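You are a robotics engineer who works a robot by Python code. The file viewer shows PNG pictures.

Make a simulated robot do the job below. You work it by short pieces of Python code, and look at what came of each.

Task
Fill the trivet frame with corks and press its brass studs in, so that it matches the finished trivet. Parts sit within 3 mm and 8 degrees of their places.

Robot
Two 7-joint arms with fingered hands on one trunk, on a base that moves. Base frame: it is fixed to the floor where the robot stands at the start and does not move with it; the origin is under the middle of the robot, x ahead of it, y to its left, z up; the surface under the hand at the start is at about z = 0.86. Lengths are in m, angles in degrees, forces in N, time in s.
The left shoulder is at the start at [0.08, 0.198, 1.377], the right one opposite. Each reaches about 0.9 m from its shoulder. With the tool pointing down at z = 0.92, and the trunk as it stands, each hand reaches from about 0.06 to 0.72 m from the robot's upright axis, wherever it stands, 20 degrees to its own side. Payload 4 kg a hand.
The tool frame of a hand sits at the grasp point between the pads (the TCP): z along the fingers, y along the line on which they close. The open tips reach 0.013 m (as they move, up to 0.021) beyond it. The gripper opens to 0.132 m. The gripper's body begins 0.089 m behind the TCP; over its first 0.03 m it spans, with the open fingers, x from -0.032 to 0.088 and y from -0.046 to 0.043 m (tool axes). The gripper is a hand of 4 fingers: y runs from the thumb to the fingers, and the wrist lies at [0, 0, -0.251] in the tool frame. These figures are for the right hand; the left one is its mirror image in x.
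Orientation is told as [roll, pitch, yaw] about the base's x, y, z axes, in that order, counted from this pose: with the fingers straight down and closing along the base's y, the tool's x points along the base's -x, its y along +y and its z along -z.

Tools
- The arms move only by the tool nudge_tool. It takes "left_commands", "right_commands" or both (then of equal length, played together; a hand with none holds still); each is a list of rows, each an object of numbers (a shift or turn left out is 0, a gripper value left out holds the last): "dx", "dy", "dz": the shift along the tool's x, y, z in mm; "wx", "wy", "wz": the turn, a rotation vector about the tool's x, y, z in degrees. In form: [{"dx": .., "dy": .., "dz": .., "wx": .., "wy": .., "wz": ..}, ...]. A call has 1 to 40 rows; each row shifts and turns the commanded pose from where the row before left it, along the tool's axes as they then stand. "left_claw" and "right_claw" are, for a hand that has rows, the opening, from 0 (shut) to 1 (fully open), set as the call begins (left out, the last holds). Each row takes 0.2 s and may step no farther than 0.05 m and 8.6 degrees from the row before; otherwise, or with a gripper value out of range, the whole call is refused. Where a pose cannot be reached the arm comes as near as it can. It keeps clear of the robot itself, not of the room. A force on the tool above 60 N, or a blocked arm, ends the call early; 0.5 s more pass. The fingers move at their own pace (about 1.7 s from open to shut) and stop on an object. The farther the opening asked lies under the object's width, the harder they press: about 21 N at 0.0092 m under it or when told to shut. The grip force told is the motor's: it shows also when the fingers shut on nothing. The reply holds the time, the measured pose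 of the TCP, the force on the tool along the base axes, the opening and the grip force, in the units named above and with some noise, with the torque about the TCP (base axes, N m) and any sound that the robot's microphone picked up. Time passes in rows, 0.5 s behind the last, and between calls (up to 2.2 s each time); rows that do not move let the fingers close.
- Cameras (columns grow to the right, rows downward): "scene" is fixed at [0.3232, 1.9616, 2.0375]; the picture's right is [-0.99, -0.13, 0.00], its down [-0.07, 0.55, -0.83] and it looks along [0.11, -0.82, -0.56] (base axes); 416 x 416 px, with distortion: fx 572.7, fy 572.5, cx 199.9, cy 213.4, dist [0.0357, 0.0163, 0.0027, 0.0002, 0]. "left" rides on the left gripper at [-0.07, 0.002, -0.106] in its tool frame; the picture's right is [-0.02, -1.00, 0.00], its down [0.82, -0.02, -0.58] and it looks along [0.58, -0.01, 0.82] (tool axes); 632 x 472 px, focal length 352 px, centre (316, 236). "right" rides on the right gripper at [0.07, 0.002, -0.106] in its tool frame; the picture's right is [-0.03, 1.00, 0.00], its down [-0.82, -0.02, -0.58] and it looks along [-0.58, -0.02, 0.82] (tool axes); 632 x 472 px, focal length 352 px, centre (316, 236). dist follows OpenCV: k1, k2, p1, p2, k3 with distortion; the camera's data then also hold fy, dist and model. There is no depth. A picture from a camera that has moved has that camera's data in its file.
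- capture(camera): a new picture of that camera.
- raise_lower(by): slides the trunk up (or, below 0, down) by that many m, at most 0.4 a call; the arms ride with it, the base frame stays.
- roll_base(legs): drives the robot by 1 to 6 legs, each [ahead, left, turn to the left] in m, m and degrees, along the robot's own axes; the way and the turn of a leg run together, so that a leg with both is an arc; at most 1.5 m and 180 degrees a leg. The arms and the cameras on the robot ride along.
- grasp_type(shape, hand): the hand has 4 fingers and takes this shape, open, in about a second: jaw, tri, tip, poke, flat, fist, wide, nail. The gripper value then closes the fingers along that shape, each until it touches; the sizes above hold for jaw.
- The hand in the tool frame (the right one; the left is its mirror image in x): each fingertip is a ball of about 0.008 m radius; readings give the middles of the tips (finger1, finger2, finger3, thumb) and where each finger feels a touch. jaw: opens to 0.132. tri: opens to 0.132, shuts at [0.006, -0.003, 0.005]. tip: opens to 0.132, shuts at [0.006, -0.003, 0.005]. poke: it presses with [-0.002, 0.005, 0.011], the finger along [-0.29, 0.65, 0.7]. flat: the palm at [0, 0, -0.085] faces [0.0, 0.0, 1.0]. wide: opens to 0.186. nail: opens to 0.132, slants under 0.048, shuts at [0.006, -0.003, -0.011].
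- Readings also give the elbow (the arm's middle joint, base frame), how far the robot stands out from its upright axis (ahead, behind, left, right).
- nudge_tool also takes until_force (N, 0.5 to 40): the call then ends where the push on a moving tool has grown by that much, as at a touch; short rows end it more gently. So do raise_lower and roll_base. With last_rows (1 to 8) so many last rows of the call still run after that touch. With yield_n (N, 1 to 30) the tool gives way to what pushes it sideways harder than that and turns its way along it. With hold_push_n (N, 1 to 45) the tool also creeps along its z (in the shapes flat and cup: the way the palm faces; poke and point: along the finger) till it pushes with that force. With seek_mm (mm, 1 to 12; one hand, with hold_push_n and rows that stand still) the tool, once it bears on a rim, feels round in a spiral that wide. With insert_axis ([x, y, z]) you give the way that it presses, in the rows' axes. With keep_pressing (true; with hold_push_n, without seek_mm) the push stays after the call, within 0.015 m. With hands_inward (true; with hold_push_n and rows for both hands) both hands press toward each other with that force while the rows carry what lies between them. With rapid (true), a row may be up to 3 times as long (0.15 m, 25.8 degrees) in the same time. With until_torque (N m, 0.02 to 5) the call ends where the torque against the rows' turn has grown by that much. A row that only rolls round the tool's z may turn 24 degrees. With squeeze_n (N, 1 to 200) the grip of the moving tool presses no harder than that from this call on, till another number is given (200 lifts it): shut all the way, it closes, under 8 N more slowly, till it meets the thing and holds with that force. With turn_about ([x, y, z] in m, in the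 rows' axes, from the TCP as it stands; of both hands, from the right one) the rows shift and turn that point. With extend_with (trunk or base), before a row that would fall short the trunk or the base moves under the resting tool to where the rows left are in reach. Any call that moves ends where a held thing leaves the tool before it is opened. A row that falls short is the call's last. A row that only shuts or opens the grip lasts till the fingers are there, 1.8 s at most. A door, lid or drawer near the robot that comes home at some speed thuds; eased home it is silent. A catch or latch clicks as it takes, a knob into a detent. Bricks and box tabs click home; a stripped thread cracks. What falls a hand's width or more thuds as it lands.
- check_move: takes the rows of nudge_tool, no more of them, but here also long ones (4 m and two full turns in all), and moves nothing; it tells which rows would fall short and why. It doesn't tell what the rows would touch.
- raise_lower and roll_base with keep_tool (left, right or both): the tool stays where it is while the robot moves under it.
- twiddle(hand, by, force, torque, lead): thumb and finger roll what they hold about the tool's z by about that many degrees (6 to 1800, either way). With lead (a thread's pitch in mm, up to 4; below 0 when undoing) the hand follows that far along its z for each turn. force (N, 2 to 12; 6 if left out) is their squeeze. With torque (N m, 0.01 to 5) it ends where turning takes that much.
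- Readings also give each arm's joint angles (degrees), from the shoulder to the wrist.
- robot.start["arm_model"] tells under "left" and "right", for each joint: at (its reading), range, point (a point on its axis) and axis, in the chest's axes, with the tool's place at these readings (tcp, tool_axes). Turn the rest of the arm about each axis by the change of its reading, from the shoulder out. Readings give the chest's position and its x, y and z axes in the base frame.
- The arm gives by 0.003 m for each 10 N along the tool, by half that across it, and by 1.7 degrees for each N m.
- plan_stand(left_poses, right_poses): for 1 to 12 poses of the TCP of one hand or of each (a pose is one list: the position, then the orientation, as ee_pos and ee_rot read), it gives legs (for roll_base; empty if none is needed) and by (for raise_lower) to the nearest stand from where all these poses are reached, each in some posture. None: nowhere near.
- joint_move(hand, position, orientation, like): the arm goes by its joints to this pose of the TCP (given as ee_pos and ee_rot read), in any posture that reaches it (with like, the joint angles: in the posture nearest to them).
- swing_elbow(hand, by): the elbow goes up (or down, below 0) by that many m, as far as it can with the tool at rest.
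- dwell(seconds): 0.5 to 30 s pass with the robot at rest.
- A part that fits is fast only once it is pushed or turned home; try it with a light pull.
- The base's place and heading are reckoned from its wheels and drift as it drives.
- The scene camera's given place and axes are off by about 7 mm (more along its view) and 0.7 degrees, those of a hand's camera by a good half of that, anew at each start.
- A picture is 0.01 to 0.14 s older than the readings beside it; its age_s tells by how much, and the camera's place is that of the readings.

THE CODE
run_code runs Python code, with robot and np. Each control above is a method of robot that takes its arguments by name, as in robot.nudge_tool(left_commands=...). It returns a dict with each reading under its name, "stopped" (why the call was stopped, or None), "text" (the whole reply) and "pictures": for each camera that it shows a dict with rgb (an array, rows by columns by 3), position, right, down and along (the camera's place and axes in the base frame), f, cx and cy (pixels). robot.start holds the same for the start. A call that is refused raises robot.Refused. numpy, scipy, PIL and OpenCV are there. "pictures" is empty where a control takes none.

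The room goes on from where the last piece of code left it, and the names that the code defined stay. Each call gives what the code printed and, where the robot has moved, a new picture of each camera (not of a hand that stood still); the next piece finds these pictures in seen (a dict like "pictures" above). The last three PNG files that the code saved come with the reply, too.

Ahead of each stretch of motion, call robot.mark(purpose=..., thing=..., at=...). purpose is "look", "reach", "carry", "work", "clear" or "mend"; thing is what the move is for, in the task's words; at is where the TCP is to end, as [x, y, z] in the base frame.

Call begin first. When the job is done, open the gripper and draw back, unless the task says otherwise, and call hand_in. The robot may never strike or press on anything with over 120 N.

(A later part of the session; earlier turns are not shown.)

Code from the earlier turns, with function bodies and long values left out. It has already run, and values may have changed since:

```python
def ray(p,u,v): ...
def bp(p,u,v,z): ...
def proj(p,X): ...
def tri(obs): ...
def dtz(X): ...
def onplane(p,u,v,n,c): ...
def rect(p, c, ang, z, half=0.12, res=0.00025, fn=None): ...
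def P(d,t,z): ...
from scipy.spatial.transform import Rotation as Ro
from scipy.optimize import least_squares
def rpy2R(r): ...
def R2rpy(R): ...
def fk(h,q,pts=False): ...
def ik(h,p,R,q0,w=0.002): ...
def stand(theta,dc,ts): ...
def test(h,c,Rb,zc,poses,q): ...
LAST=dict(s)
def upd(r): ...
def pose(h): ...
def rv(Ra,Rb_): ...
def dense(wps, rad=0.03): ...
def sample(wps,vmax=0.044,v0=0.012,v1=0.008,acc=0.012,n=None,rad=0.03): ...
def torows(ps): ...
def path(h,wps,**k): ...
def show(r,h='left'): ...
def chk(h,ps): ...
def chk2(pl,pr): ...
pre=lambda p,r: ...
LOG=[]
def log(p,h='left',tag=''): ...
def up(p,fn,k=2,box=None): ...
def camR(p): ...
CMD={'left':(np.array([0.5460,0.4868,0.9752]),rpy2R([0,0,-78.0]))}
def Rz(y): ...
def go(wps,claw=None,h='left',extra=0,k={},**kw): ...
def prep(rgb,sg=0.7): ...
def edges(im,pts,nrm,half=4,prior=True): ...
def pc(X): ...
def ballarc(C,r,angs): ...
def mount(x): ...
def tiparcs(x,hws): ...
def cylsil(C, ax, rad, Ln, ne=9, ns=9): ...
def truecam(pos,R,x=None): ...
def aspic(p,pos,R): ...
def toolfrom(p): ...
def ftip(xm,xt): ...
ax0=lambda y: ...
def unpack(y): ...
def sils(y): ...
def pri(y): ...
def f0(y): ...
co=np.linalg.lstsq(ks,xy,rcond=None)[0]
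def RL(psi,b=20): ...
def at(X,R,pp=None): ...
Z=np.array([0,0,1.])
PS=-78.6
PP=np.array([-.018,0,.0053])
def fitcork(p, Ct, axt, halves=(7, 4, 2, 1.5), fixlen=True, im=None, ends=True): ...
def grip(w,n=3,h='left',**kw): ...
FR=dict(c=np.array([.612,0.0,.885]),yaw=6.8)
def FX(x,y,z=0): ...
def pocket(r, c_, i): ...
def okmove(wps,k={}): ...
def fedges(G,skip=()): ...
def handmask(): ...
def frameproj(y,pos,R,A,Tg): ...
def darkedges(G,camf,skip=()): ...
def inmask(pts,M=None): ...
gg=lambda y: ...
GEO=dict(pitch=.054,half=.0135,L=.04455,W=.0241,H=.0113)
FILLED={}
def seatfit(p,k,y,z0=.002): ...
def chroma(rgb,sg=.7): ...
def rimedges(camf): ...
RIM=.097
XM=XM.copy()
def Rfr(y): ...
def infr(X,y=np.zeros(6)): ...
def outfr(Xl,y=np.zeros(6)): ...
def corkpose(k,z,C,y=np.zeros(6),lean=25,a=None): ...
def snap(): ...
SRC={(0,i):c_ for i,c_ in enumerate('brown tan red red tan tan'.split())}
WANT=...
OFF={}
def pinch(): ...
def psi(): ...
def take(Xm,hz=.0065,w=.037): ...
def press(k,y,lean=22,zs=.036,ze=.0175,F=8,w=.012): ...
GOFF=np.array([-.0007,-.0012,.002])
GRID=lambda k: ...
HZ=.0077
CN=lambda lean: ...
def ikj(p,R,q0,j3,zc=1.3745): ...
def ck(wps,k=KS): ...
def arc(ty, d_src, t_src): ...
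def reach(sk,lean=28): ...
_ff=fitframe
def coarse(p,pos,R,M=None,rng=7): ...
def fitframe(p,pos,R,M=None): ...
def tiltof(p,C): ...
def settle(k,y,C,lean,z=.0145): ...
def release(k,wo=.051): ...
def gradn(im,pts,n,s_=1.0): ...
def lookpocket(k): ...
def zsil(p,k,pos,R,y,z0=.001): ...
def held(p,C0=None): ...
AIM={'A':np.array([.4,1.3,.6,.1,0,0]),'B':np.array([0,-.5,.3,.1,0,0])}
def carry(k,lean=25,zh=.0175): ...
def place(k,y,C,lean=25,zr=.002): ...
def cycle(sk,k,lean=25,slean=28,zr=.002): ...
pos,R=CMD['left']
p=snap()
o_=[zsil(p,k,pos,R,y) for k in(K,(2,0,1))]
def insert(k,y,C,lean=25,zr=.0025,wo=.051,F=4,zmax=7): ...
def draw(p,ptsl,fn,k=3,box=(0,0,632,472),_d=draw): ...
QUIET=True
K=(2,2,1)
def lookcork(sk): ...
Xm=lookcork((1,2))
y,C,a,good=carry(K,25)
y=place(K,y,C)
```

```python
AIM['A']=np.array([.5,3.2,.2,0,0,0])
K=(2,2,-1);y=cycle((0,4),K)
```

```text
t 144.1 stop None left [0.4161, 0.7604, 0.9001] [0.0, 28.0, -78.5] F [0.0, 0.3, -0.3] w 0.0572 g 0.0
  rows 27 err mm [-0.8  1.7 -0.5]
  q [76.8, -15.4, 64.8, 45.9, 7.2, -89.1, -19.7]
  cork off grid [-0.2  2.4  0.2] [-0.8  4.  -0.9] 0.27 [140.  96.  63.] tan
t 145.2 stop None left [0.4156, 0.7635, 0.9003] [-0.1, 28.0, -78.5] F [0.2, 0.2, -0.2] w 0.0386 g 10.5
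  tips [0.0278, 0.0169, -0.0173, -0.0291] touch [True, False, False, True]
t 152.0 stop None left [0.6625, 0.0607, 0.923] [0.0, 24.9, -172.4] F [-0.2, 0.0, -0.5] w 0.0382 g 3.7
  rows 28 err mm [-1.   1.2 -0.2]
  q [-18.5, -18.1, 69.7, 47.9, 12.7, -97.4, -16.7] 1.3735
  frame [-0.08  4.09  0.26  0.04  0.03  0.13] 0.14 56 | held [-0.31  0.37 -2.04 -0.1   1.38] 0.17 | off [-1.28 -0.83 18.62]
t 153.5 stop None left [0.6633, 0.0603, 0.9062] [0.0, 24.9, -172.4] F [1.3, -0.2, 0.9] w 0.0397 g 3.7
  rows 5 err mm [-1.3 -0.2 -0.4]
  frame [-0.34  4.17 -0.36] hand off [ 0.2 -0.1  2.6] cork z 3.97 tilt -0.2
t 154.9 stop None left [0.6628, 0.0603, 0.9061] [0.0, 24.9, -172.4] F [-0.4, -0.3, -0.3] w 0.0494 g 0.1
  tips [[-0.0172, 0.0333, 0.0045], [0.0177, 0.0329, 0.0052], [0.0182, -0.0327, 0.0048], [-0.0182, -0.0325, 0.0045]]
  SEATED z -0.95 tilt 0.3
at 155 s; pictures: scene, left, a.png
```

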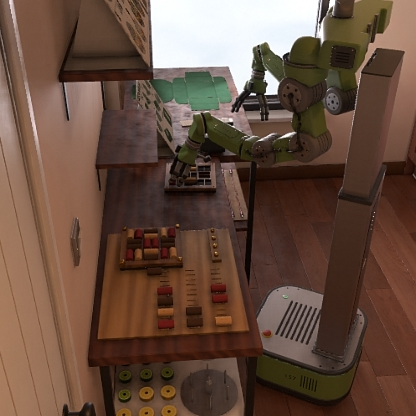

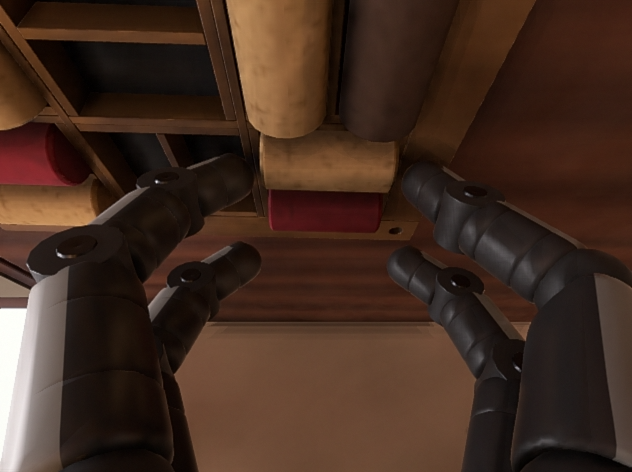

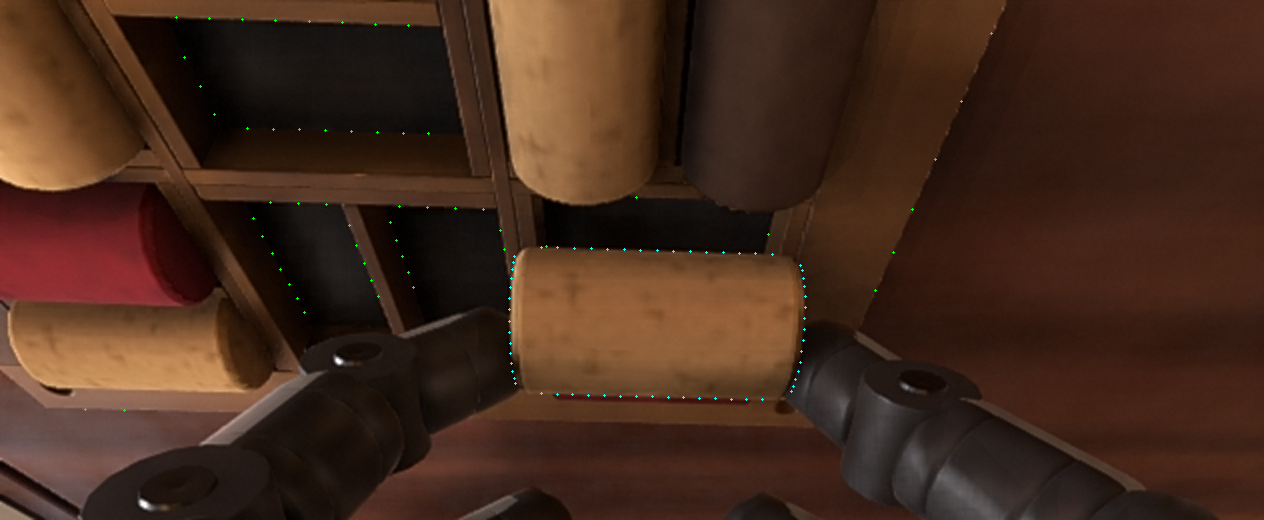

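```python
_lc=lookcork
def lookcork(sk):
    p=snap();pos,R=CMD['left'];X=GRID(sk)+OFF.get(sk,0)
    C,a,pts,e0=fitcork(p,R.T@(X-pos),R.T@ax0(11.4),halves=(9,5,2,1.5));X0=pos+R@C
    C,a,pts,e=held(p,C-[0,.0004,0]);Xm=pos+R@C
    u,v=pts.mean(0).astype(int);col=np.median(p['rgb'][v-15:v+15,u-30:u+30].reshape(-1,3),0)
    nm='red' if col[0]>2.1*col[1] else('tan' if col[0]>105 and col[1]>1.3*col[2] else 'brown')
    print('  cork off grid',np.round((X0-GRID(sk))*1000,1),np.round((Xm-GRID(sk))*1000,1),round(e,2),col,nm)
    assert e<.6 and np.linalg.norm(Xm-X0)<.004 and nm==SRC[sk];return (Xm+X0)/2
GOFF=GOFF+np.array([0,.0016,0])
AIM['A']=np.array([-.5,2.5,.2,0,0,0])
K=(0,0,1);y=cycle((0,5),K)
```

```text
t 161.4 stop None left [0.4085, 0.805, 0.9006] [0.1, 27.9, -78.4] F [-0.5, -0.1, -0.5] w 0.0564 g 0.1
  rows 28 err mm [ 0.5  0.3 -0. ]
  q [80.6, -5.4, 60.7, 38.1, 6.9, -85.2, -24.3]
  cork off grid [-2.4  1.4  0.6] [-2.5  1.6  0.4] 0.14 [189. 137.  90.] tan
t 162.5 stop None left [0.4064, 0.807, 0.9014] [0.1, 27.9, -78.4] F [0.7, 0.6, 0.1] w 0.035 g 6.3
  tips [0.0277, 0.0123, -0.0111, -0.0287] touch [True, False, False, True]
t 169.7 stop None left [0.5965, -0.0591, 0.9231] [-0.2, 25.1, -172.4] F [0.2, -1.2, 0.1] w 0.0379 g 0.7
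  rows 30 err mm [ 0.1 -0.2 -0.1]
  q [-36.2, -8.4, 69.3, 34.9, 9.1, -100.9, 2.8] 1.3739
  frame [-2.76  1.3  -0.02 -0.12 -0.3   0.09] 0.15 116 | held [0.45 0.47 0.31 0.02 1.44] 0.29 | off [ 3.01  0.86 17.52]
t 170.8 stop None left [0.5936, -0.0597, 0.9204] [-0.2, 25.1, -172.4] F [0.2, -1.1, 0.3] w 0.0372 g 1.0
  rows 3 err mm [0.1 0.5 0.2]
  frame [-2.84  0.58  0.32 -0.23 -0.29  0.09] 0.14 102 | held [ 0.57  0.54  0.45 -0.24  1.77] 0.3 | off [ 0.46  0.57 14.16]
t 172.1 stop None left [0.5927, -0.0615, 0.9088] [-0.2, 25.1, -172.4] F [1.8, 0.6, 0.8] w 0.0372 g 0.8
  rows 4 err mm [-0.4 -0.6  0.8]
  frame [-3.59  0.21 -0.98] hand off [0.8 0.2 3.3] cork z 4.17 tilt 0.2
t 173.3 stop None left [0.5927, -0.0615, 0.9087] [-0.2, 25.1, -172.4] F [-0.2, 0.4, 0.6] w 0.0497 g 0.0
  tips [[-0.0186, 0.0338, 0.006], [0.0175, 0.0335, 0.0048], [0.0183, -0.0315, 0.0048], [-0.0177, -0.0335, 0.0058]]
  SEATED z -0.77 tilt 0.0
at 173 s; pictures: scene, left, a.png
```

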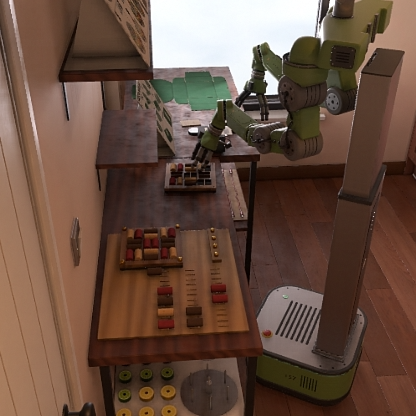

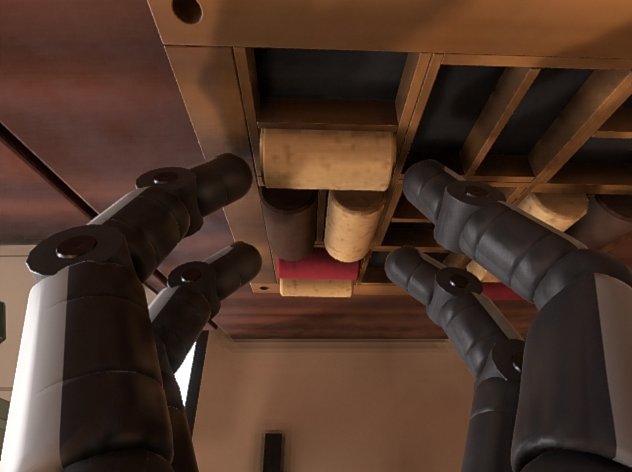

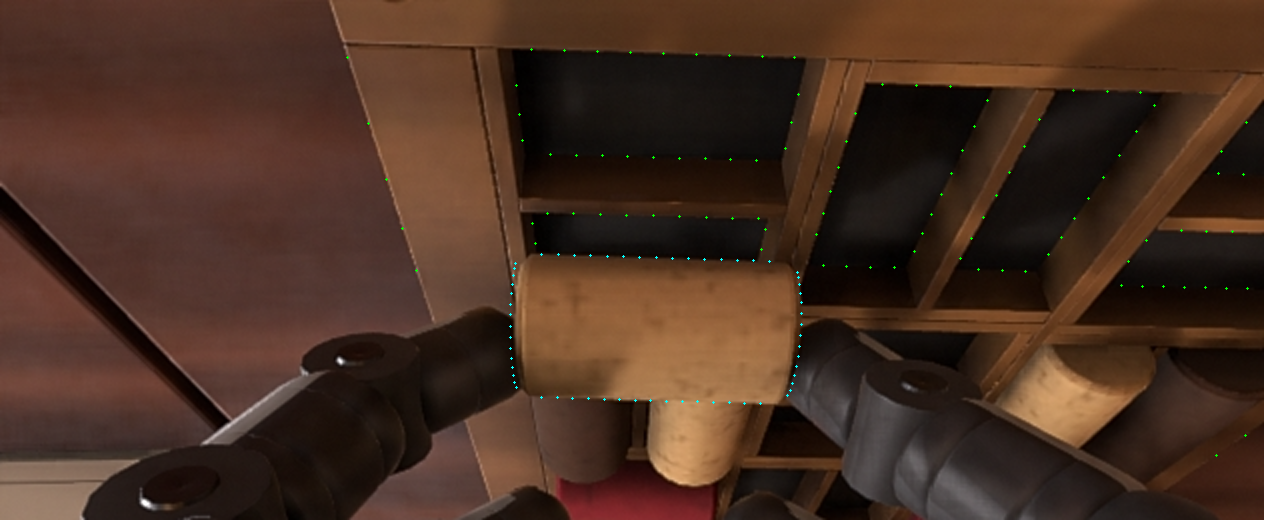

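```python
order=[(1,2,-1),(1,2,1),(1,0,1),(1,0,-1),(2,0,1),(2,0,-1),(2,2,1),(2,2,-1),(0,0,1)]
keep=dict(FILLED);dat=[];seenid=set()
for l in LOG:
    if 'cmd' not in l:continue
    k=eval(l['tag'][4:]);key=tuple(l['pos'])
    if k[:2]==(1,2) or key in seenid:continue
    seenid.add(key);FILLED.clear();FILLED.update({q:keep[q] for q in order[:order.index(k)]})
    pos,R=l['cmd'];y,_,e,n=fitframe(l['p'],pos,R);o,Rc=truecam(pos,R)
    tp,Rt=toolfrom(l['p']);dat.append((k,infr(o,y),(l['pos']+tp)/2,R,FR['yaw']+y[3]))
FILLED.clear();FILLED.update(keep)
pm,Rm=mount(XM);yaw=np.mean([d[4] for d in dat]);print(yaw,np.std([d[4] for d in dat]))
def f(v):
    Rf=Ro.from_euler('z',yaw+v[7],degrees=True).as_matrix()
    return np.r_[np.concatenate([(FR['c']+v[:3]/1000+Rf@(t*(1+v[3]/100))-(p_+R@(pm+v[4:7]/1000)))*1000/.5 for k,t,p_,R,_ in dat]),v[4:7]/.7,v[7]/.3]
r_=least_squares(f,np.zeros(8));print(r_.x,np.sqrt(np.diag(np.linalg.inv(r_.jac.T@r_.jac))));print((r_.fun[:-4]*.5).reshape(-1,3).round(1))
VB=r_.x
```

```text
7.537208344770715 0.16764605778836358
[ 0.0581  3.8325 -1.4512  2.5194 -0.6515  0.6503 -0.3109  0.0533] [0.2452 0.2462 0.755  0.2405 0.3755 0.278  0.6559 0.1227]
[[-0.4  0.  -0.5]
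 [ 0.3 -0.3  0.2]
 [ 0.6  0.6  0.2]
 [-0.1 -0.3 -0.1]
 [-0.6  1.  -0.4]
 [-1.2  0.3  0. ]
 [ 0.1 -0.6  0.4]
 [ 0.3  0.1  0. ]
 [ 1.   0.2  0.6]
 [ 1.1 -0.5 -0.2]
 [-1.   0.1  0.2]
 [-0.1 -0.2  0.5]
 [ 0.1 -0.4 -0.8]]
at 173 s; pictures: none, as the robot has not moved
```

```python
SC=1.025
GEO={k:v*SC for k,v in GEO.items()};PITCH=GEO['pitch'];HALF=GEO['half'];RIM*=SC;RAD=.0124;LEN=.0451
FR['c']=FR['c']+VB[:3]/1000;FR['yaw']=7.58;print(FR,GEO)
GRID=lambda k:np.r_[np.array([1,*k])@co,0.8778]+np.array([-.9-.3*k[1],.75+.7*k[1],.8])/1000
HZ=.0085
AIM={'A':np.array([0,0,0,0,0,0.]),'B':np.array([0,-1.5,0,0,0,0.])}
print(fitframe(seen['left'],*CMD['left'])[0])
def insert(k,y,C,lean=25,zr=.0025,wo=.052,F=4,zmax=7):
    t2=corkpose(k,zr,C,y,lean);t1=corkpose(k,.0131,C,y,lean)
    r=go([t1+(0.001,),t2],k=dict(vmax=.004),until_force=F)
    p=snap();pos,R=CMD['left'];y2=_ff(p,pos,R,halves=(4,2.5,1.5),y0=y)[0];px,py,_=pocket(*k)
    hd_=(infr(pos+R@C,y2)-[px,py,0])*1000;z_,tl,pts=zsil(p,k,pos,R,y2,z0=zr+.002)
    print('  frame',np.round(y2[:3],2),'hand off',np.round(hd_,1),'cork z',z_,'tilt',tl)
    assert abs(tl)<5 and z_+abs(tl)*.38<zmax+2
    release(k,wo)
    p=snap();y2=_ff(p,pos,R,halves=(4,2.5,1.5),y0=y2)[0];z_,tl,pts=zsil(p,k,pos,R,y2);print('  SEATED z',z_,'tilt',tl);return y2
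K=(0,0,-1);y=cycle((0,2),K)
```

```text
{'c': array([ 0.6157, -0.0012,  0.884 ]), 'yaw': 7.58} {'pitch': 0.055349999999999996, 'half': 0.013837499999999999, 'L': 0.045663749999999996, 'W': 0.0247025, 'H': 0.011582499999999999}
[-0.4466 -1.8236 -1.5557 -0.3332 -0.2756 -0.0105]
t 179.3 stop None left [0.4328, 0.6736, 0.8983] [0.1, 27.9, -78.3] F [-0.2, -0.7, -0.1] w 0.0561 g 0.1
  rows 26 err mm [-1.2  0.6 -1.9]
  q [67.2, -34.5, 77.6, 50.7, 5.0, -91.6, -8.8]
  cork off grid [ 1.3 -0.2  1.1] [1.1 0.9 0.2] 0.15 [132.  44.  49.] red
t 180.4 stop None left [0.4334, 0.6751, 0.9004] [0.1, 27.9, -78.3] F [0.7, 0.0, -0.9] w 0.037 g 4.4
  tips [0.0284, 0.0193, -0.0185, -0.0274] touch [True, False, False, True]
t 186.7 stop None left [0.5688, -0.0621, 0.9222] [0.1, 24.9, -172.5] F [0.4, 0.4, 0.8] w 0.0384 g 2.0
  rows 27 err mm [ 0.   0.6 -0.2]
  q [-39.2, -12.4, 72.6, 35.9, 9.6, -102.7, 6.4] 1.3706
  frame [-0.89 -1.23 -0.33 -0.11 -0.12  0.01] 0.19 76 | held [-0.46  0.27  0.75 -0.58  1.02] 0.19 | off [ 1.39  1.3  16.86]
t 187.8 stop None left [0.5679, -0.0632, 0.9209] [0.1, 24.9, -172.5] F [0.4, 0.0, -0.5] w 0.0379 g 2.9
  rows 3 err mm [0.3 1.  0.9]
  frame [-0.48 -1.74 -0.44 -0.26 -0.14 -0.03] 0.15 70 | held [-0.39  0.26  0.75 -0.33  0.92] 0.14 | off [-0.14  0.39 14.71]
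t 189.1 stop None left [0.567, -0.0647, 0.9075] [0.1, 24.9, -172.5] F [1.0, 0.6, 0.9] w 0.0386 g 1.8
  rows 4 err mm [-0.8 -0.1  0.2]
  frame [ 0.1  -2.11 -0.69] hand off [-0.3  0.1  2.2] cork z 4.71 tilt 0.1
t 190.6 stop None left [0.5667, -0.0649, 0.9072] [0.1, 24.9, -172.5] F [-0.4, 0.2, -1.1] w 0.0519 g 0.2
  tips [[-0.017, 0.0361, 0.0044], [0.0179, 0.034, 0.0056], [0.0184, -0.0337, 0.0049], [-0.0172, -0.0343, 0.0054]]
  SEATED z -0.73 tilt 0.0
at 191 s; pictures: scene, left, a.png
```

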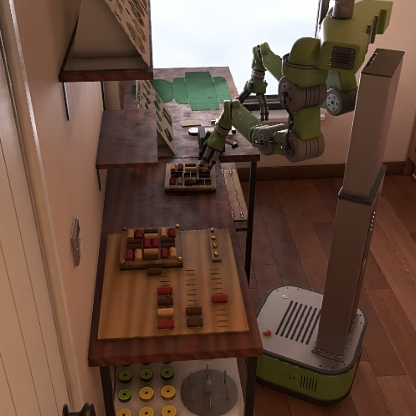

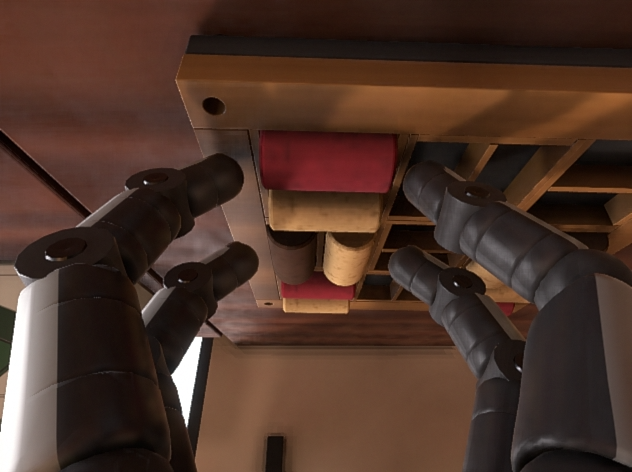

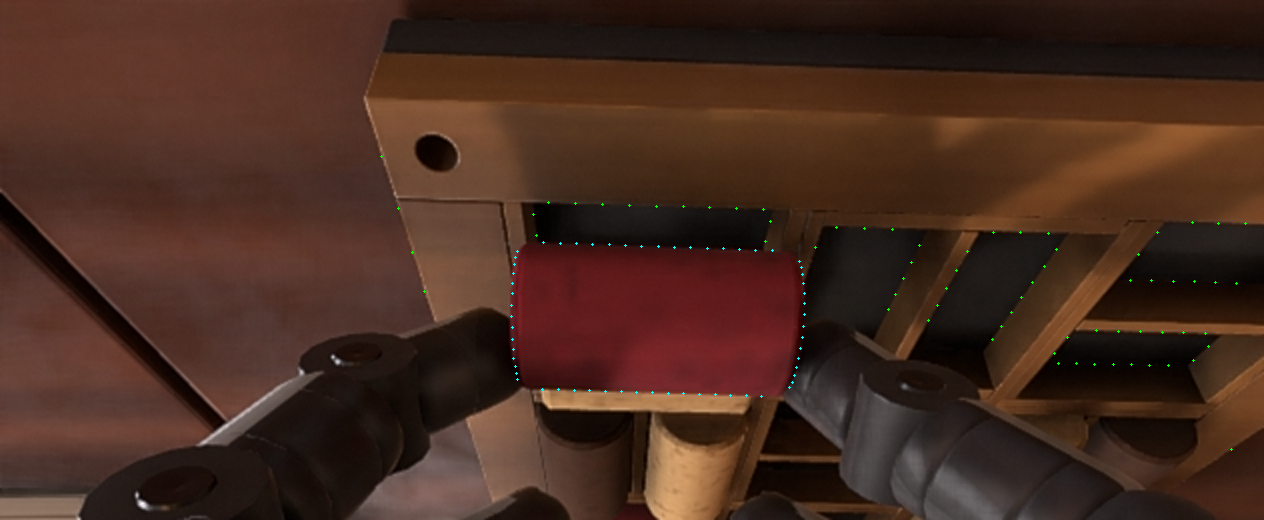

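```python
AIM['A']=np.array([-.3,-.7,-.3,-.1,0,0])
K=(0,2,1);y=cycle((0,3),K)
```

```text
t 197.1 stop None left [0.4235, 0.7187, 0.8994] [0.2, 28.1, -78.3] F [-0.6, 0.3, 0.9] w 0.0563 g 0.1
  rows 28 err mm [-1.3  0.5 -0.8]
  q [72.6, -26.3, 75.1, 44.4, 5.2, -88.1, -15.1]
  cork off grid [0.7 0.4 1.1] [ 0.4  1.7 -0. ] 0.09 [135.  45.  50.] red
t 198.2 stop None left [0.4255, 0.7189, 0.9001] [0.1, 28.1, -78.3] F [0.5, 0.1, -0.4] w 0.0369 g 6.1
  tips [0.0272, 0.0135, -0.0139, -0.0281] touch [True, False, False, True]
t 204.8 stop None left [0.5783, 0.0503, 0.9215] [-0.2, 25.0, -172.4] F [0.0, -0.4, -0.3] w 0.0384 g 1.1
  rows 27 err mm [-3.1  0.3 -0.6]
  q [-28.1, -35.4, 80.4, 53.5, 11.0, -100.6, -5.9] 1.3719
  frame [ 1.18 -0.22 -0.19 -0.29 -0.16  0.03] 0.15 92 | held [-0.62  0.29  0.41 -0.19  0.59] 0.26 | off [-1.83 -0.15 16.79]
t 206.1 stop None left [0.5825, 0.0508, 0.9084] [-0.1, 24.9, -173.0] F [1.0, 0.9, 1.3] w 0.0383 g 1.6
  rows 4 err mm [-0.7  0.5  1.1]
  frame [ 0.06 -0.71 -0.45] hand off [1.4 0.5 2.3] cork z 3.91 tilt 0.3
t 207.4 stop None left [0.5828, 0.05, 0.9066] [-0.2, 24.9, -173.0] F [0.2, 0.1, 0.4] w 0.0525 g 0.0
  tips [[-0.0183, 0.0342, 0.0052], [0.0174, 0.0327, 0.0057], [0.0184, -0.0332, 0.0052], [-0.0187, -0.0342, 0.0047]]
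  SEATED z -0.05 tilt 0.3
at 207 s; pictures: scene, left, a.png
```

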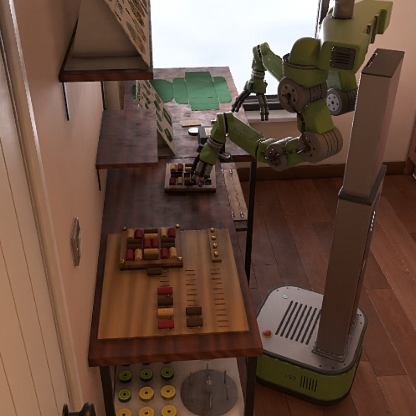

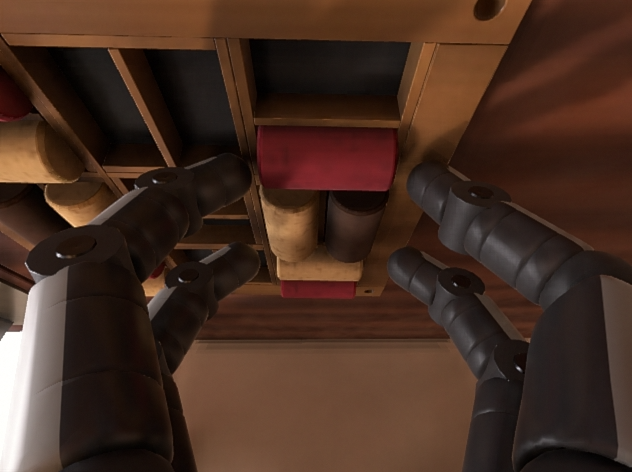

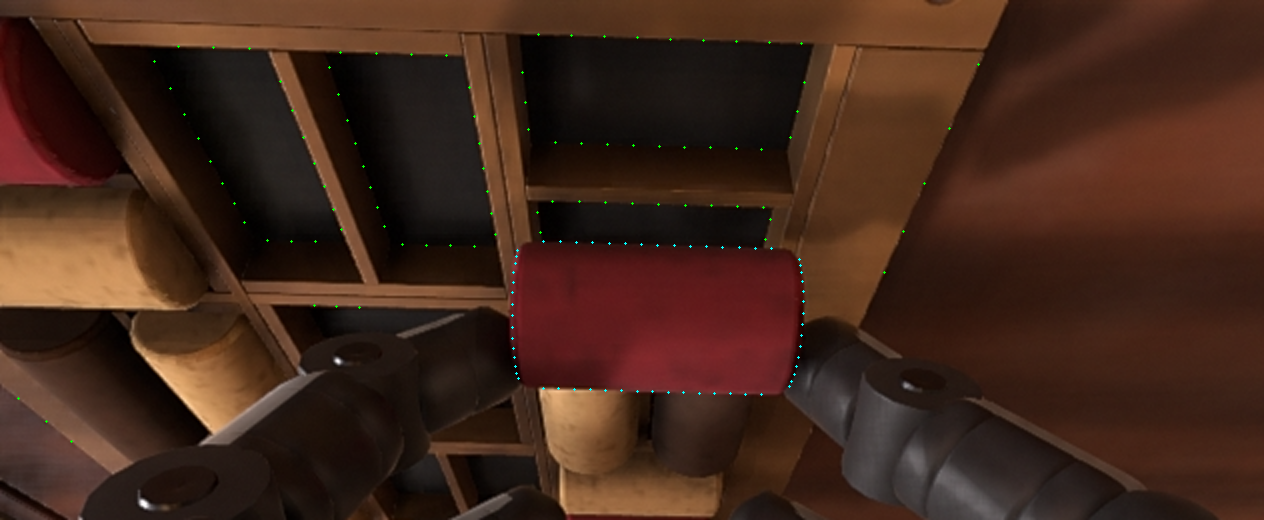

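```python
AIM['A']=np.array([.4,-.5,-.3,-.2,0,0])
K=(0,2,-1);y=cycle((2,4),K)
```

```text
t 213.5 stop None left [0.5733, 0.798, 0.9011] [0.1, 27.9, -78.6] F [0.0, 1.5, -0.5] w 0.0571 g 0.0
  rows 27 err mm [0.9 2.4 0.9]
  q [64.5, 24.0, 41.8, 19.3, -0.2, -82.4, -6.4]
  cork off grid [-1.2 -0.9 -1.4] [-1.4 -0.2 -1.9] 0.18 [139.  95.  61.] tan
t 214.6 stop None left [0.5716, 0.7972, 0.899] [0.2, 27.9, -78.6] F [-0.3, -0.5, -0.1] w 0.0394 g 10.6
  tips [0.0272, 0.0188, -0.0185, -0.0292] touch [True, False, False, True]
t 221.4 stop None left [0.5551, 0.0479, 0.922] [0.2, 25.0, -172.5] F [-0.1, -0.6, 0.1] w 0.0386 g 1.3
  rows 28 err mm [ 0.4  1.2 -0.1]
  q [-31.1, -41.5, 85.3, 52.3, 9.3, -98.4, -3.3] 1.376
  frame [-1.39 -1.21 -0.24 -0.15  0.07  0.1 ] 0.13 51 | held [-0.14 -0.08 -0.04  0.01  0.99] 0.13 | off [ 1.76  1.23 17.18]
t 222.3 stop None left [0.5535, 0.0449, 0.9193] [0.2, 25.0, -172.5] F [-0.2, 0.2, 0.5] w 0.0388 g 1.7
  rows 3 err mm [ 0.4 -0.4 -0.1]
  frame [-0.91 -1.21 -0.7  -0.14  0.08  0.03] 0.12 43 | held [-0.17 -0.2   0.18  0.12  1.13] 0.17 | off [-0.3   0.2  14.86]
t 223.6 stop None left [0.5533, 0.0469, 0.9081] [0.2, 25.0, -172.5] F [1.0, 0.6, 1.8] w 0.0387 g 2.1
  rows 4 err mm [-0.1  1.7  1.6]
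  frame [-1.65 -1.15 -0.99] hand off [0.9 0.  2.4] cork z 4.44 tilt 0.8
t 224.8 stop None left [0.554, 0.0467, 0.9059] [0.2, 25.0, -172.5] F [0.0, 0.4, -0.3] w 0.052 g 0.0
  tips [[-0.0173, 0.0343, 0.0048], [0.018, 0.0332, 0.0048], [0.0179, -0.0335, 0.0048], [-0.018, -0.0336, 0.0053]]
  SEATED z -0.64 tilt 0.3
at 225 s; pictures: scene, left, a.png
```

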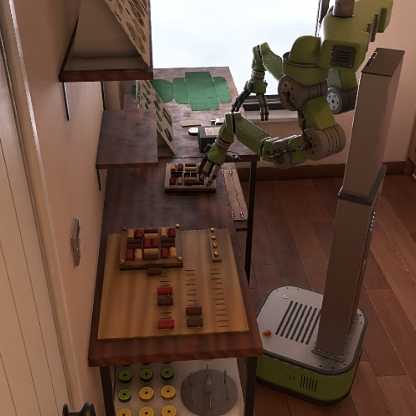

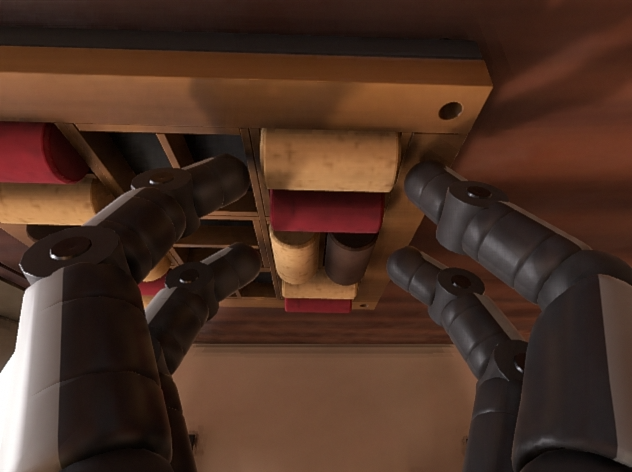

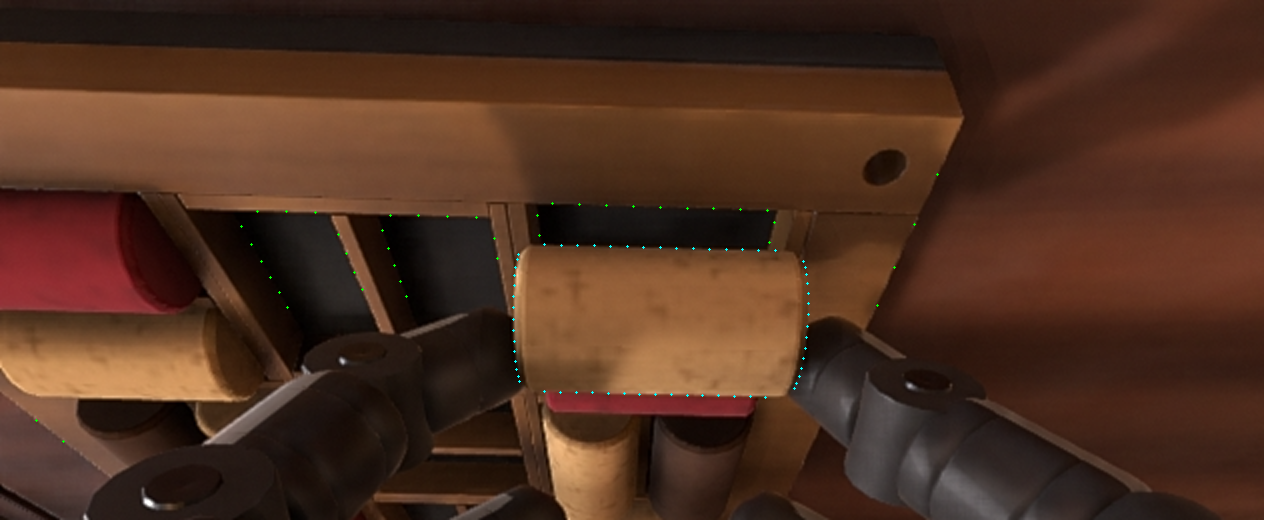

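```python
SL=[28]
CN=lambda lean:PP+RL(0,SL[0]).T@(-Z*HZ)
def cycle(sk,k,lean=25,slean=28,zr=.002):
    assert SRC[sk]==WANT[k] and k not in FILLED
    SL[0]=slean
    Xm=reach(sk,slean);take(Xm,HZ,.039)
    y,C,a,good=carry(k,lean);assert good
    return place(k,y,C,lean,zr)
AIM['B']=np.array([0,-2.,0,0,0,0])
K=(2,1,-1);y=cycle((2,0),K,lean=17,slean=18)
```

```text
t 229.5 stop None left [0.6089, 0.6233, 0.9094] [1.9, 18.1, -77.5] F [-1.1, 6.1, 15.7] w 0.0573 g 0.0
  rows 22 err mm [ 0.   6.4 11.7]
  q [50.7, -1.5, 66.6, 27.6, 15.3, -102.2, 11.5]
  cork off grid [ 3.  -4.3  9.1] [ 3.2 -4.4  9.3] 0.13 [116.5  71.   39. ] tan
Traceback (most recent call last):
  File "code74", line 11, in <module>
    K=(2,1,-1);y=cycle((2,0),K,lean=17,slean=18)
                 ~~~~~^^^^^^^^^^^^^^^^^^^^^^^^^^
  File "code74", line 7, in cycle
    Xm=reach(sk,slean);take(Xm,HZ,.039)
  File "code54", line 27, in reach
    return lookcork(sk)
  File "code69", line 10, in lookcork
    assert e<.6 and np.linalg.norm(Xm-X0)<.004 and nm==SRC[sk];return (Xm+X0)/2
           ^^^^^^^^^^^^^^^^^^^^^^^^^^^^^^^^^^^^^^^^^^^^^^^^^^^
AssertionError
at 230 s; pictures: scene, left
```

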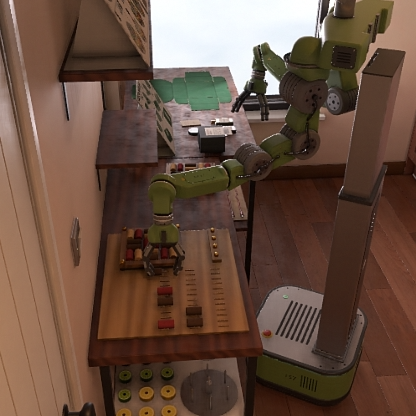

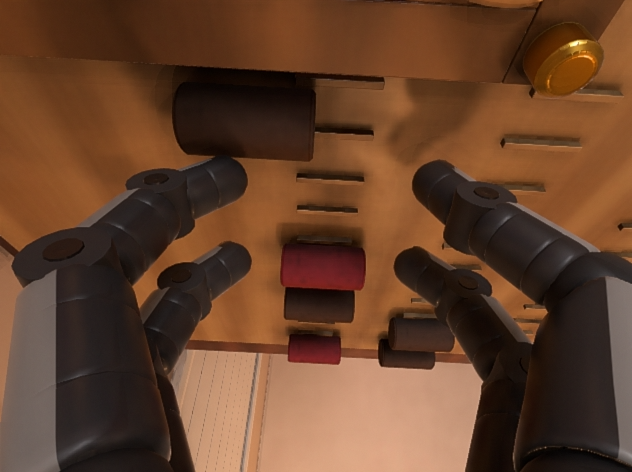

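```python
print(LAST.get('left_touch'))
pos,R=CMD['left']
robot.mark(purpose='mend',thing='brown cork',at=(pos+Z*.028).tolist())
r=go([(pos+Z*.028,R)],extra=1)
p=snap();pos,R=CMD['left']
X=GRID((2,0))+ax0(11.4)*.03
C,a,pts,e0=fitcork(p,R.T@(X-pos),R.T@ax0(11.4),halves=(12,7,4,2,1.5));print((pos+R@C-GRID((2,0)))*1000,R@a,e0)
draw(p,[pts],'a.png',3,(100,0,500,260))
```

```text
[[-0.0233, 0.0356, 0.0136], None, None, None]
t 231.3 stop None left [0.6073, 0.6167, 0.9254] [0.2, 18.1, -78.5] F [-0.2, -0.4, 0.4] w 0.0573 g 0.1
  rows 3 err mm [-1.6 -0.2 -0.3]
[31.9639  5.3247 -1.8781] [ 0.9731  0.2248 -0.0499] 0.24896481646481577
at 231 s; pictures: scene, left, a.png
```

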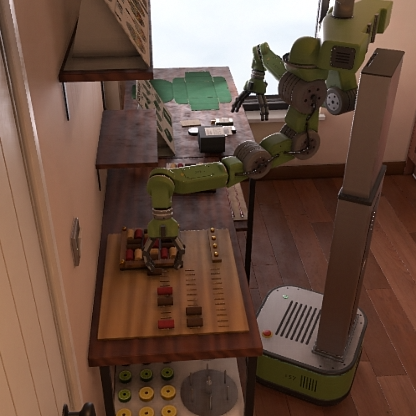

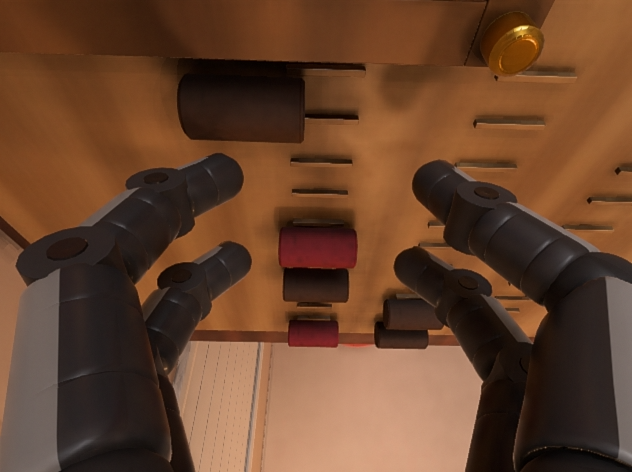

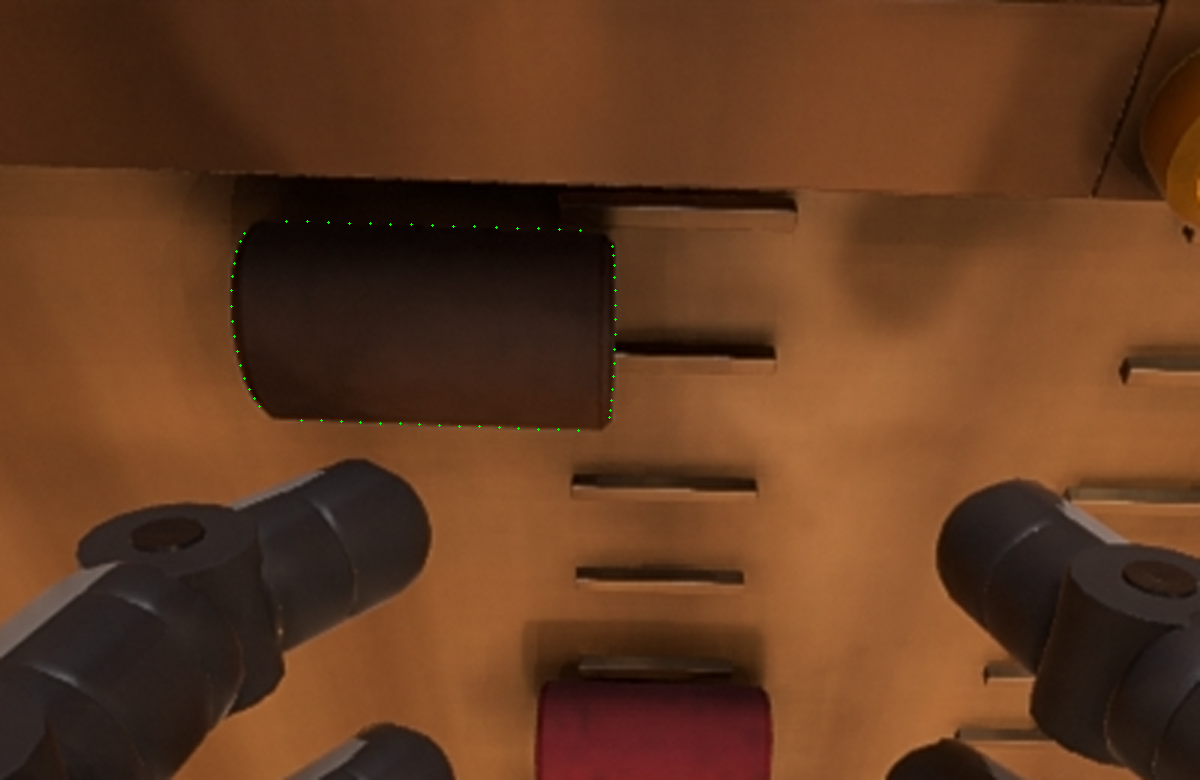

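```python
OFF[(2,0)]=np.array([.032,.0053,-.0005])
Ap=aspic(p,pos,R);pl=[]
for sk in[(2,2),(2,3),(2,5),(1,4),(1,5)]:
    o,Rc=truecam(pos,R);pl.append(cylsil(Rc.T@(GRID(sk)-o),Rc.T@ax0(11.4),RAD,LEN)[0])
draw(p,[np.vstack(pl)],'c.png',4,(250,210,470,370))
X=GRID((2,0))+OFF[(2,0)];Rs=RL(PS+.5,18)
wps=[at(X+Z*.034,Rs)+(.012,),at(X+Z*HZ,Rs)]
robot.mark(purpose='reach',thing='brown cork',at=wps[-1][0].tolist())
r=go(wps,k=dict(vmax=.015),extra=1);assert not r['stopped'] and abs(r['left_ft_force'][2])<3
Xm=lookcork((2,0));take(Xm,HZ,.039)
y,C,a,good=carry(K,17);assert good
y=place(K,y,C,17)
```

```text
t 232.8 stop None left [0.6384, 0.6238, 0.8971] [0.0, 18.1, -78.0] F [0.2, -0.5, 0.2] w 0.0573 g 0.0
  rows 6 err mm [-2.3  1.6 -0.1]
  cork off grid [32.8  1.5  2.1] [32.7 -1.4  5. ] 0.19 [44. 28. 21.] brown
Traceback (most recent call last):
  File "code76", line 11, in <module>
    Xm=lookcork((2,0));take(Xm,HZ,.039)
  File "code69", line 10, in lookcork
    assert e<.6 and np.linalg.norm(Xm-X0)<.004 and nm==SRC[sk];return (Xm+X0)/2
           ^^^^^^^^^^^^^^^^^^^^^^^^^^^^^^^^^^^^^^^^^^^^^^^^^^^
AssertionError
at 233 s; pictures: scene, left, c.png
```

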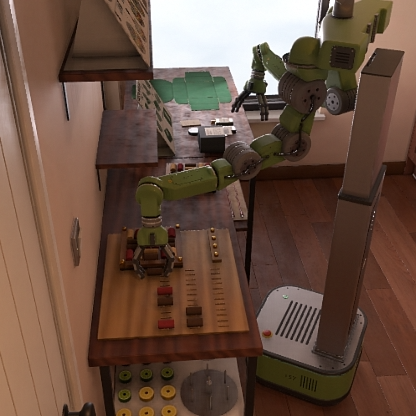

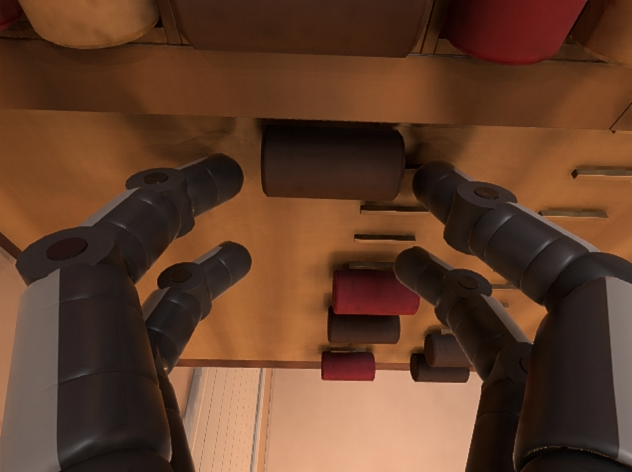

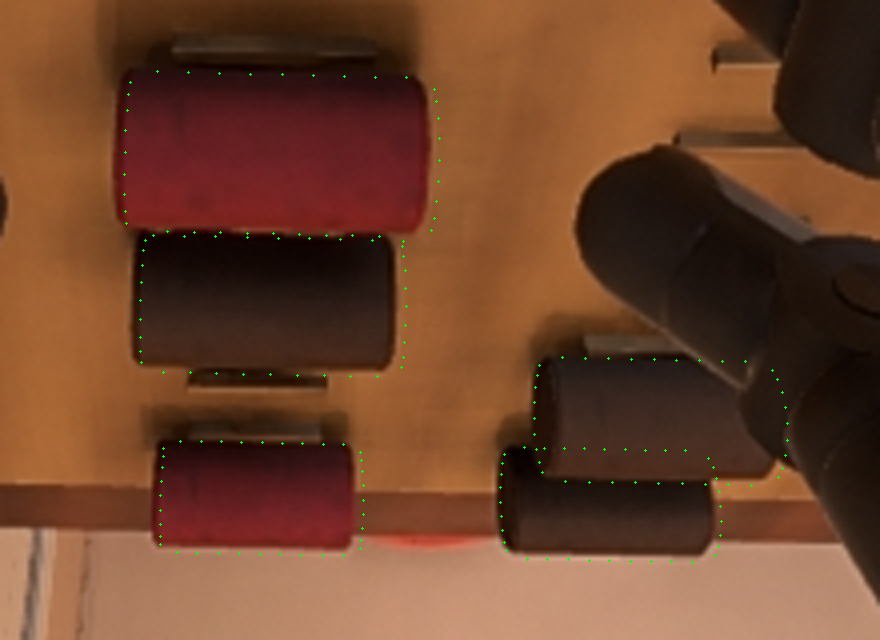

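```python
Xm=GRID((2,0))+np.array([.0324,.003,.0008]);take(Xm,HZ,.039)
y,C,a,good=carry(K,17);assert good
y=place(K,y,C,17)
```

```text
t 233.9 stop None left [0.6407, 0.6216, 0.8986] [0.1, 18.1, -78.0] F [0.4, -0.2, -0.2] w 0.0373 g 5.9
  tips [0.0285, 0.0167, -0.0147, -0.0274] touch [True, False, False, True]
t 239.4 stop None left [0.669, 0.0059, 0.9216] [0.0, 16.9, -82.5] F [-0.4, -0.5, 0.6] w 0.0386 g 0.5
  rows 22 err mm [-0.7 -0.   1.3]
  q [-20.5, 36.2, 35.1, 15.5, 30.4, -122.3, 87.5] 1.3716
  frame [ 0.53 -0.07 -1.62 -0.14 -0.03 -0.15] 0.13 46 | held [-0.66  0.83  4.79  0.02  1.01] 0.25 | off [-0.68  0.9  14.91]
Traceback (most recent call last):
  File "code77", line 3, in <module>
    y,C,a,good=carry(K,17);assert good
                                  ^^^^
AssertionError
at 239 s; pictures: scene, left, a.png
```

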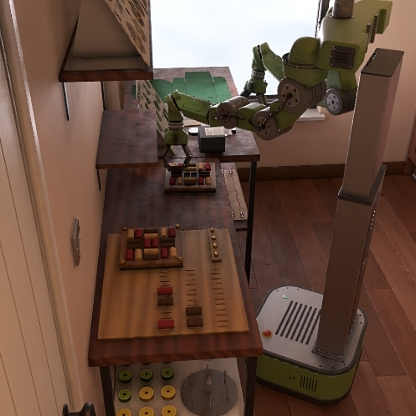

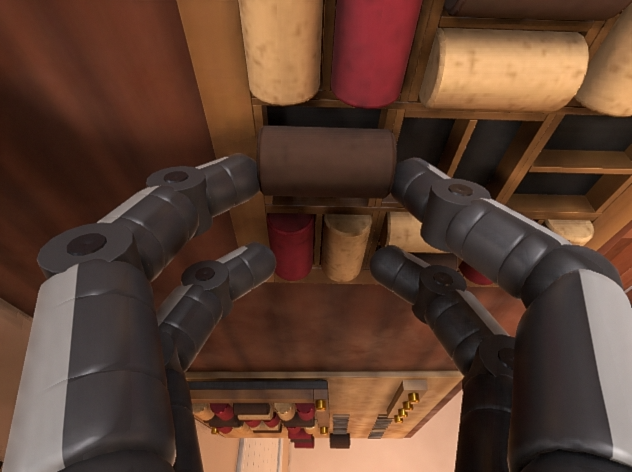

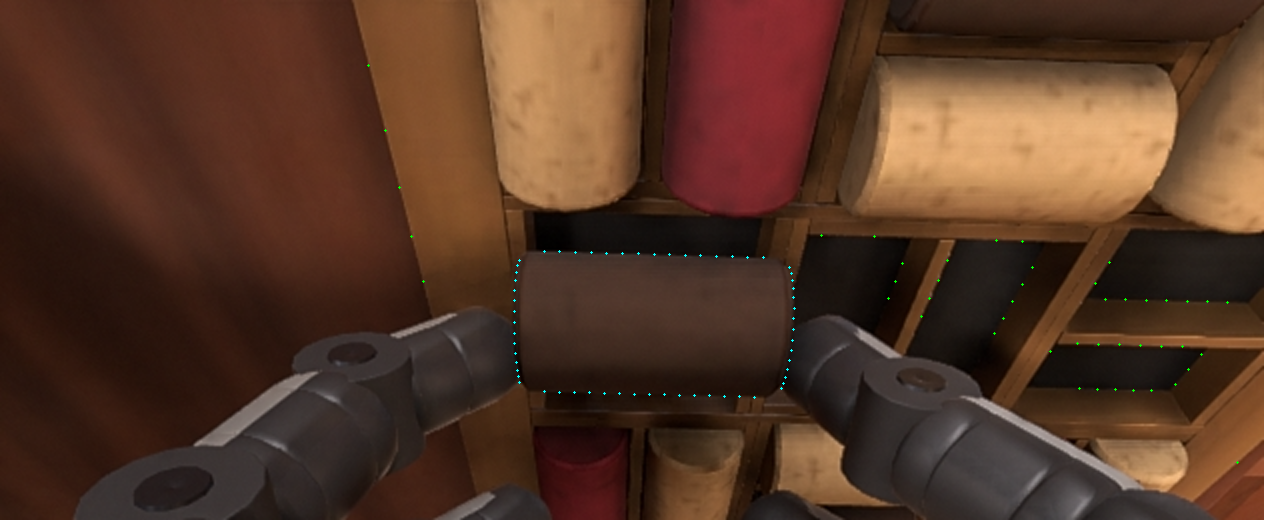

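```python
y=insert(K,y,C,17,zr=.001)
```

```text
t 240.7 stop None left [0.6706, 0.0074, 0.908] [0.0, 16.9, -82.6] F [-1.9, 0.1, 0.5] w 0.0399 g 2.1
  rows 4 err mm [-0.   2.3  1.6]
  frame [-0.37 -0.49 -2.28] hand off [0.9 0.3 1.7] cork z 6.42 tilt 4.5
t 241.9 stop None left [0.671, 0.0076, 0.9078] [0.0, 16.9, -82.5] F [-1.1, 0.4, 0.7] w 0.0509 g 0.0
  tips [[-0.0176, 0.0342, 0.0051], [0.018, 0.0328, 0.0048], [0.0176, -0.0334, 0.0044], [-0.0182, -0.0339, 0.0059]]
  SEATED z 4.62 tilt 14.8
at 242 s; pictures: scene, left
```

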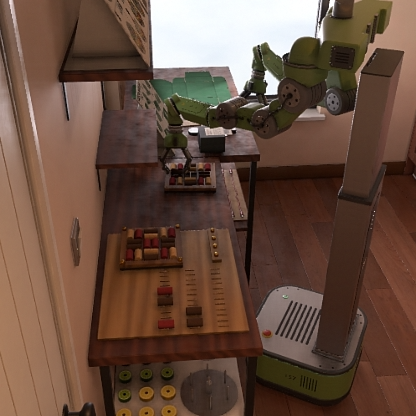

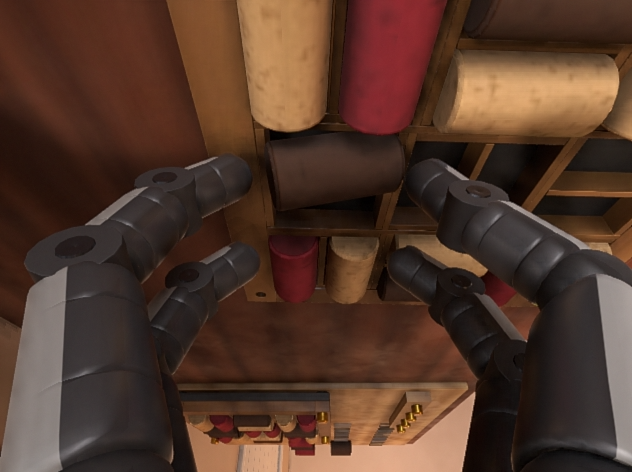

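```python
def press(k,y,lean=22,ease=0.,zs=.036,ze=.0178,F=20,w=.012,purpose='mend'):
    px,py,ty=pocket(*k);Rp=RL(FR['yaw']+y[3]-(180 if ty=='A' else 90),lean);ax=np.array([0,1.,0]) if ty=='A' else np.array([1.,0,0])
    robot.mark(purpose=purpose,thing=WANT[k]+' cork',at=at(outfr([px,py,.02],y),Rp)[0].tolist())
    go([at(outfr([px,py,zs],y),Rp)])
    ps=sample([CMD['left'],at(outfr(np.array([px,py,ze])+ease*ax,y),Rp)],vmax=.003);rows=[dict(dx=0.)]*2+torows(ps)
    r=upd(robot.nudge_tool(left_commands=rows,left_claw=w/.132,until_force=F));show(r);CMD['left']=ps[-1] if not r['stopped'] else (pose('left')[0],Rp)
    print(r['left_fingertips'],r.get('left_touch'),infr(pinch(),y)*1000)
press(K,y,17,ease=-.001)
p=snap();up(p,'a.png',4,(200,30,460,260))
```

```text
t 242.8 stop None left [0.6683, 0.0073, 0.9282] [0.0, 16.8, -82.5] F [0.1, 0.3, -0.2] w 0.0512 g 0.0
  rows 2 err mm [-1.3  0.2 -0.1]
t 245.7 stop None left [0.6704, 0.0048, 0.9198] [0.5, 16.2, -82.3] F [-1.1, -1.1, 14.5] w 0.0117 g 0.0
[[-0.0176, 0.0073, 0.0009], [0.0175, 0.0141, 0.0054], [0.0174, -0.014, 0.0049], [-0.0185, -0.0134, 0.0051]] [[-0.0214, 0.0062, 0.0112], None, None, None] [ 54.35   -13.8375  17.8   ]
at 246 s; pictures: scene, left, a.png
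```

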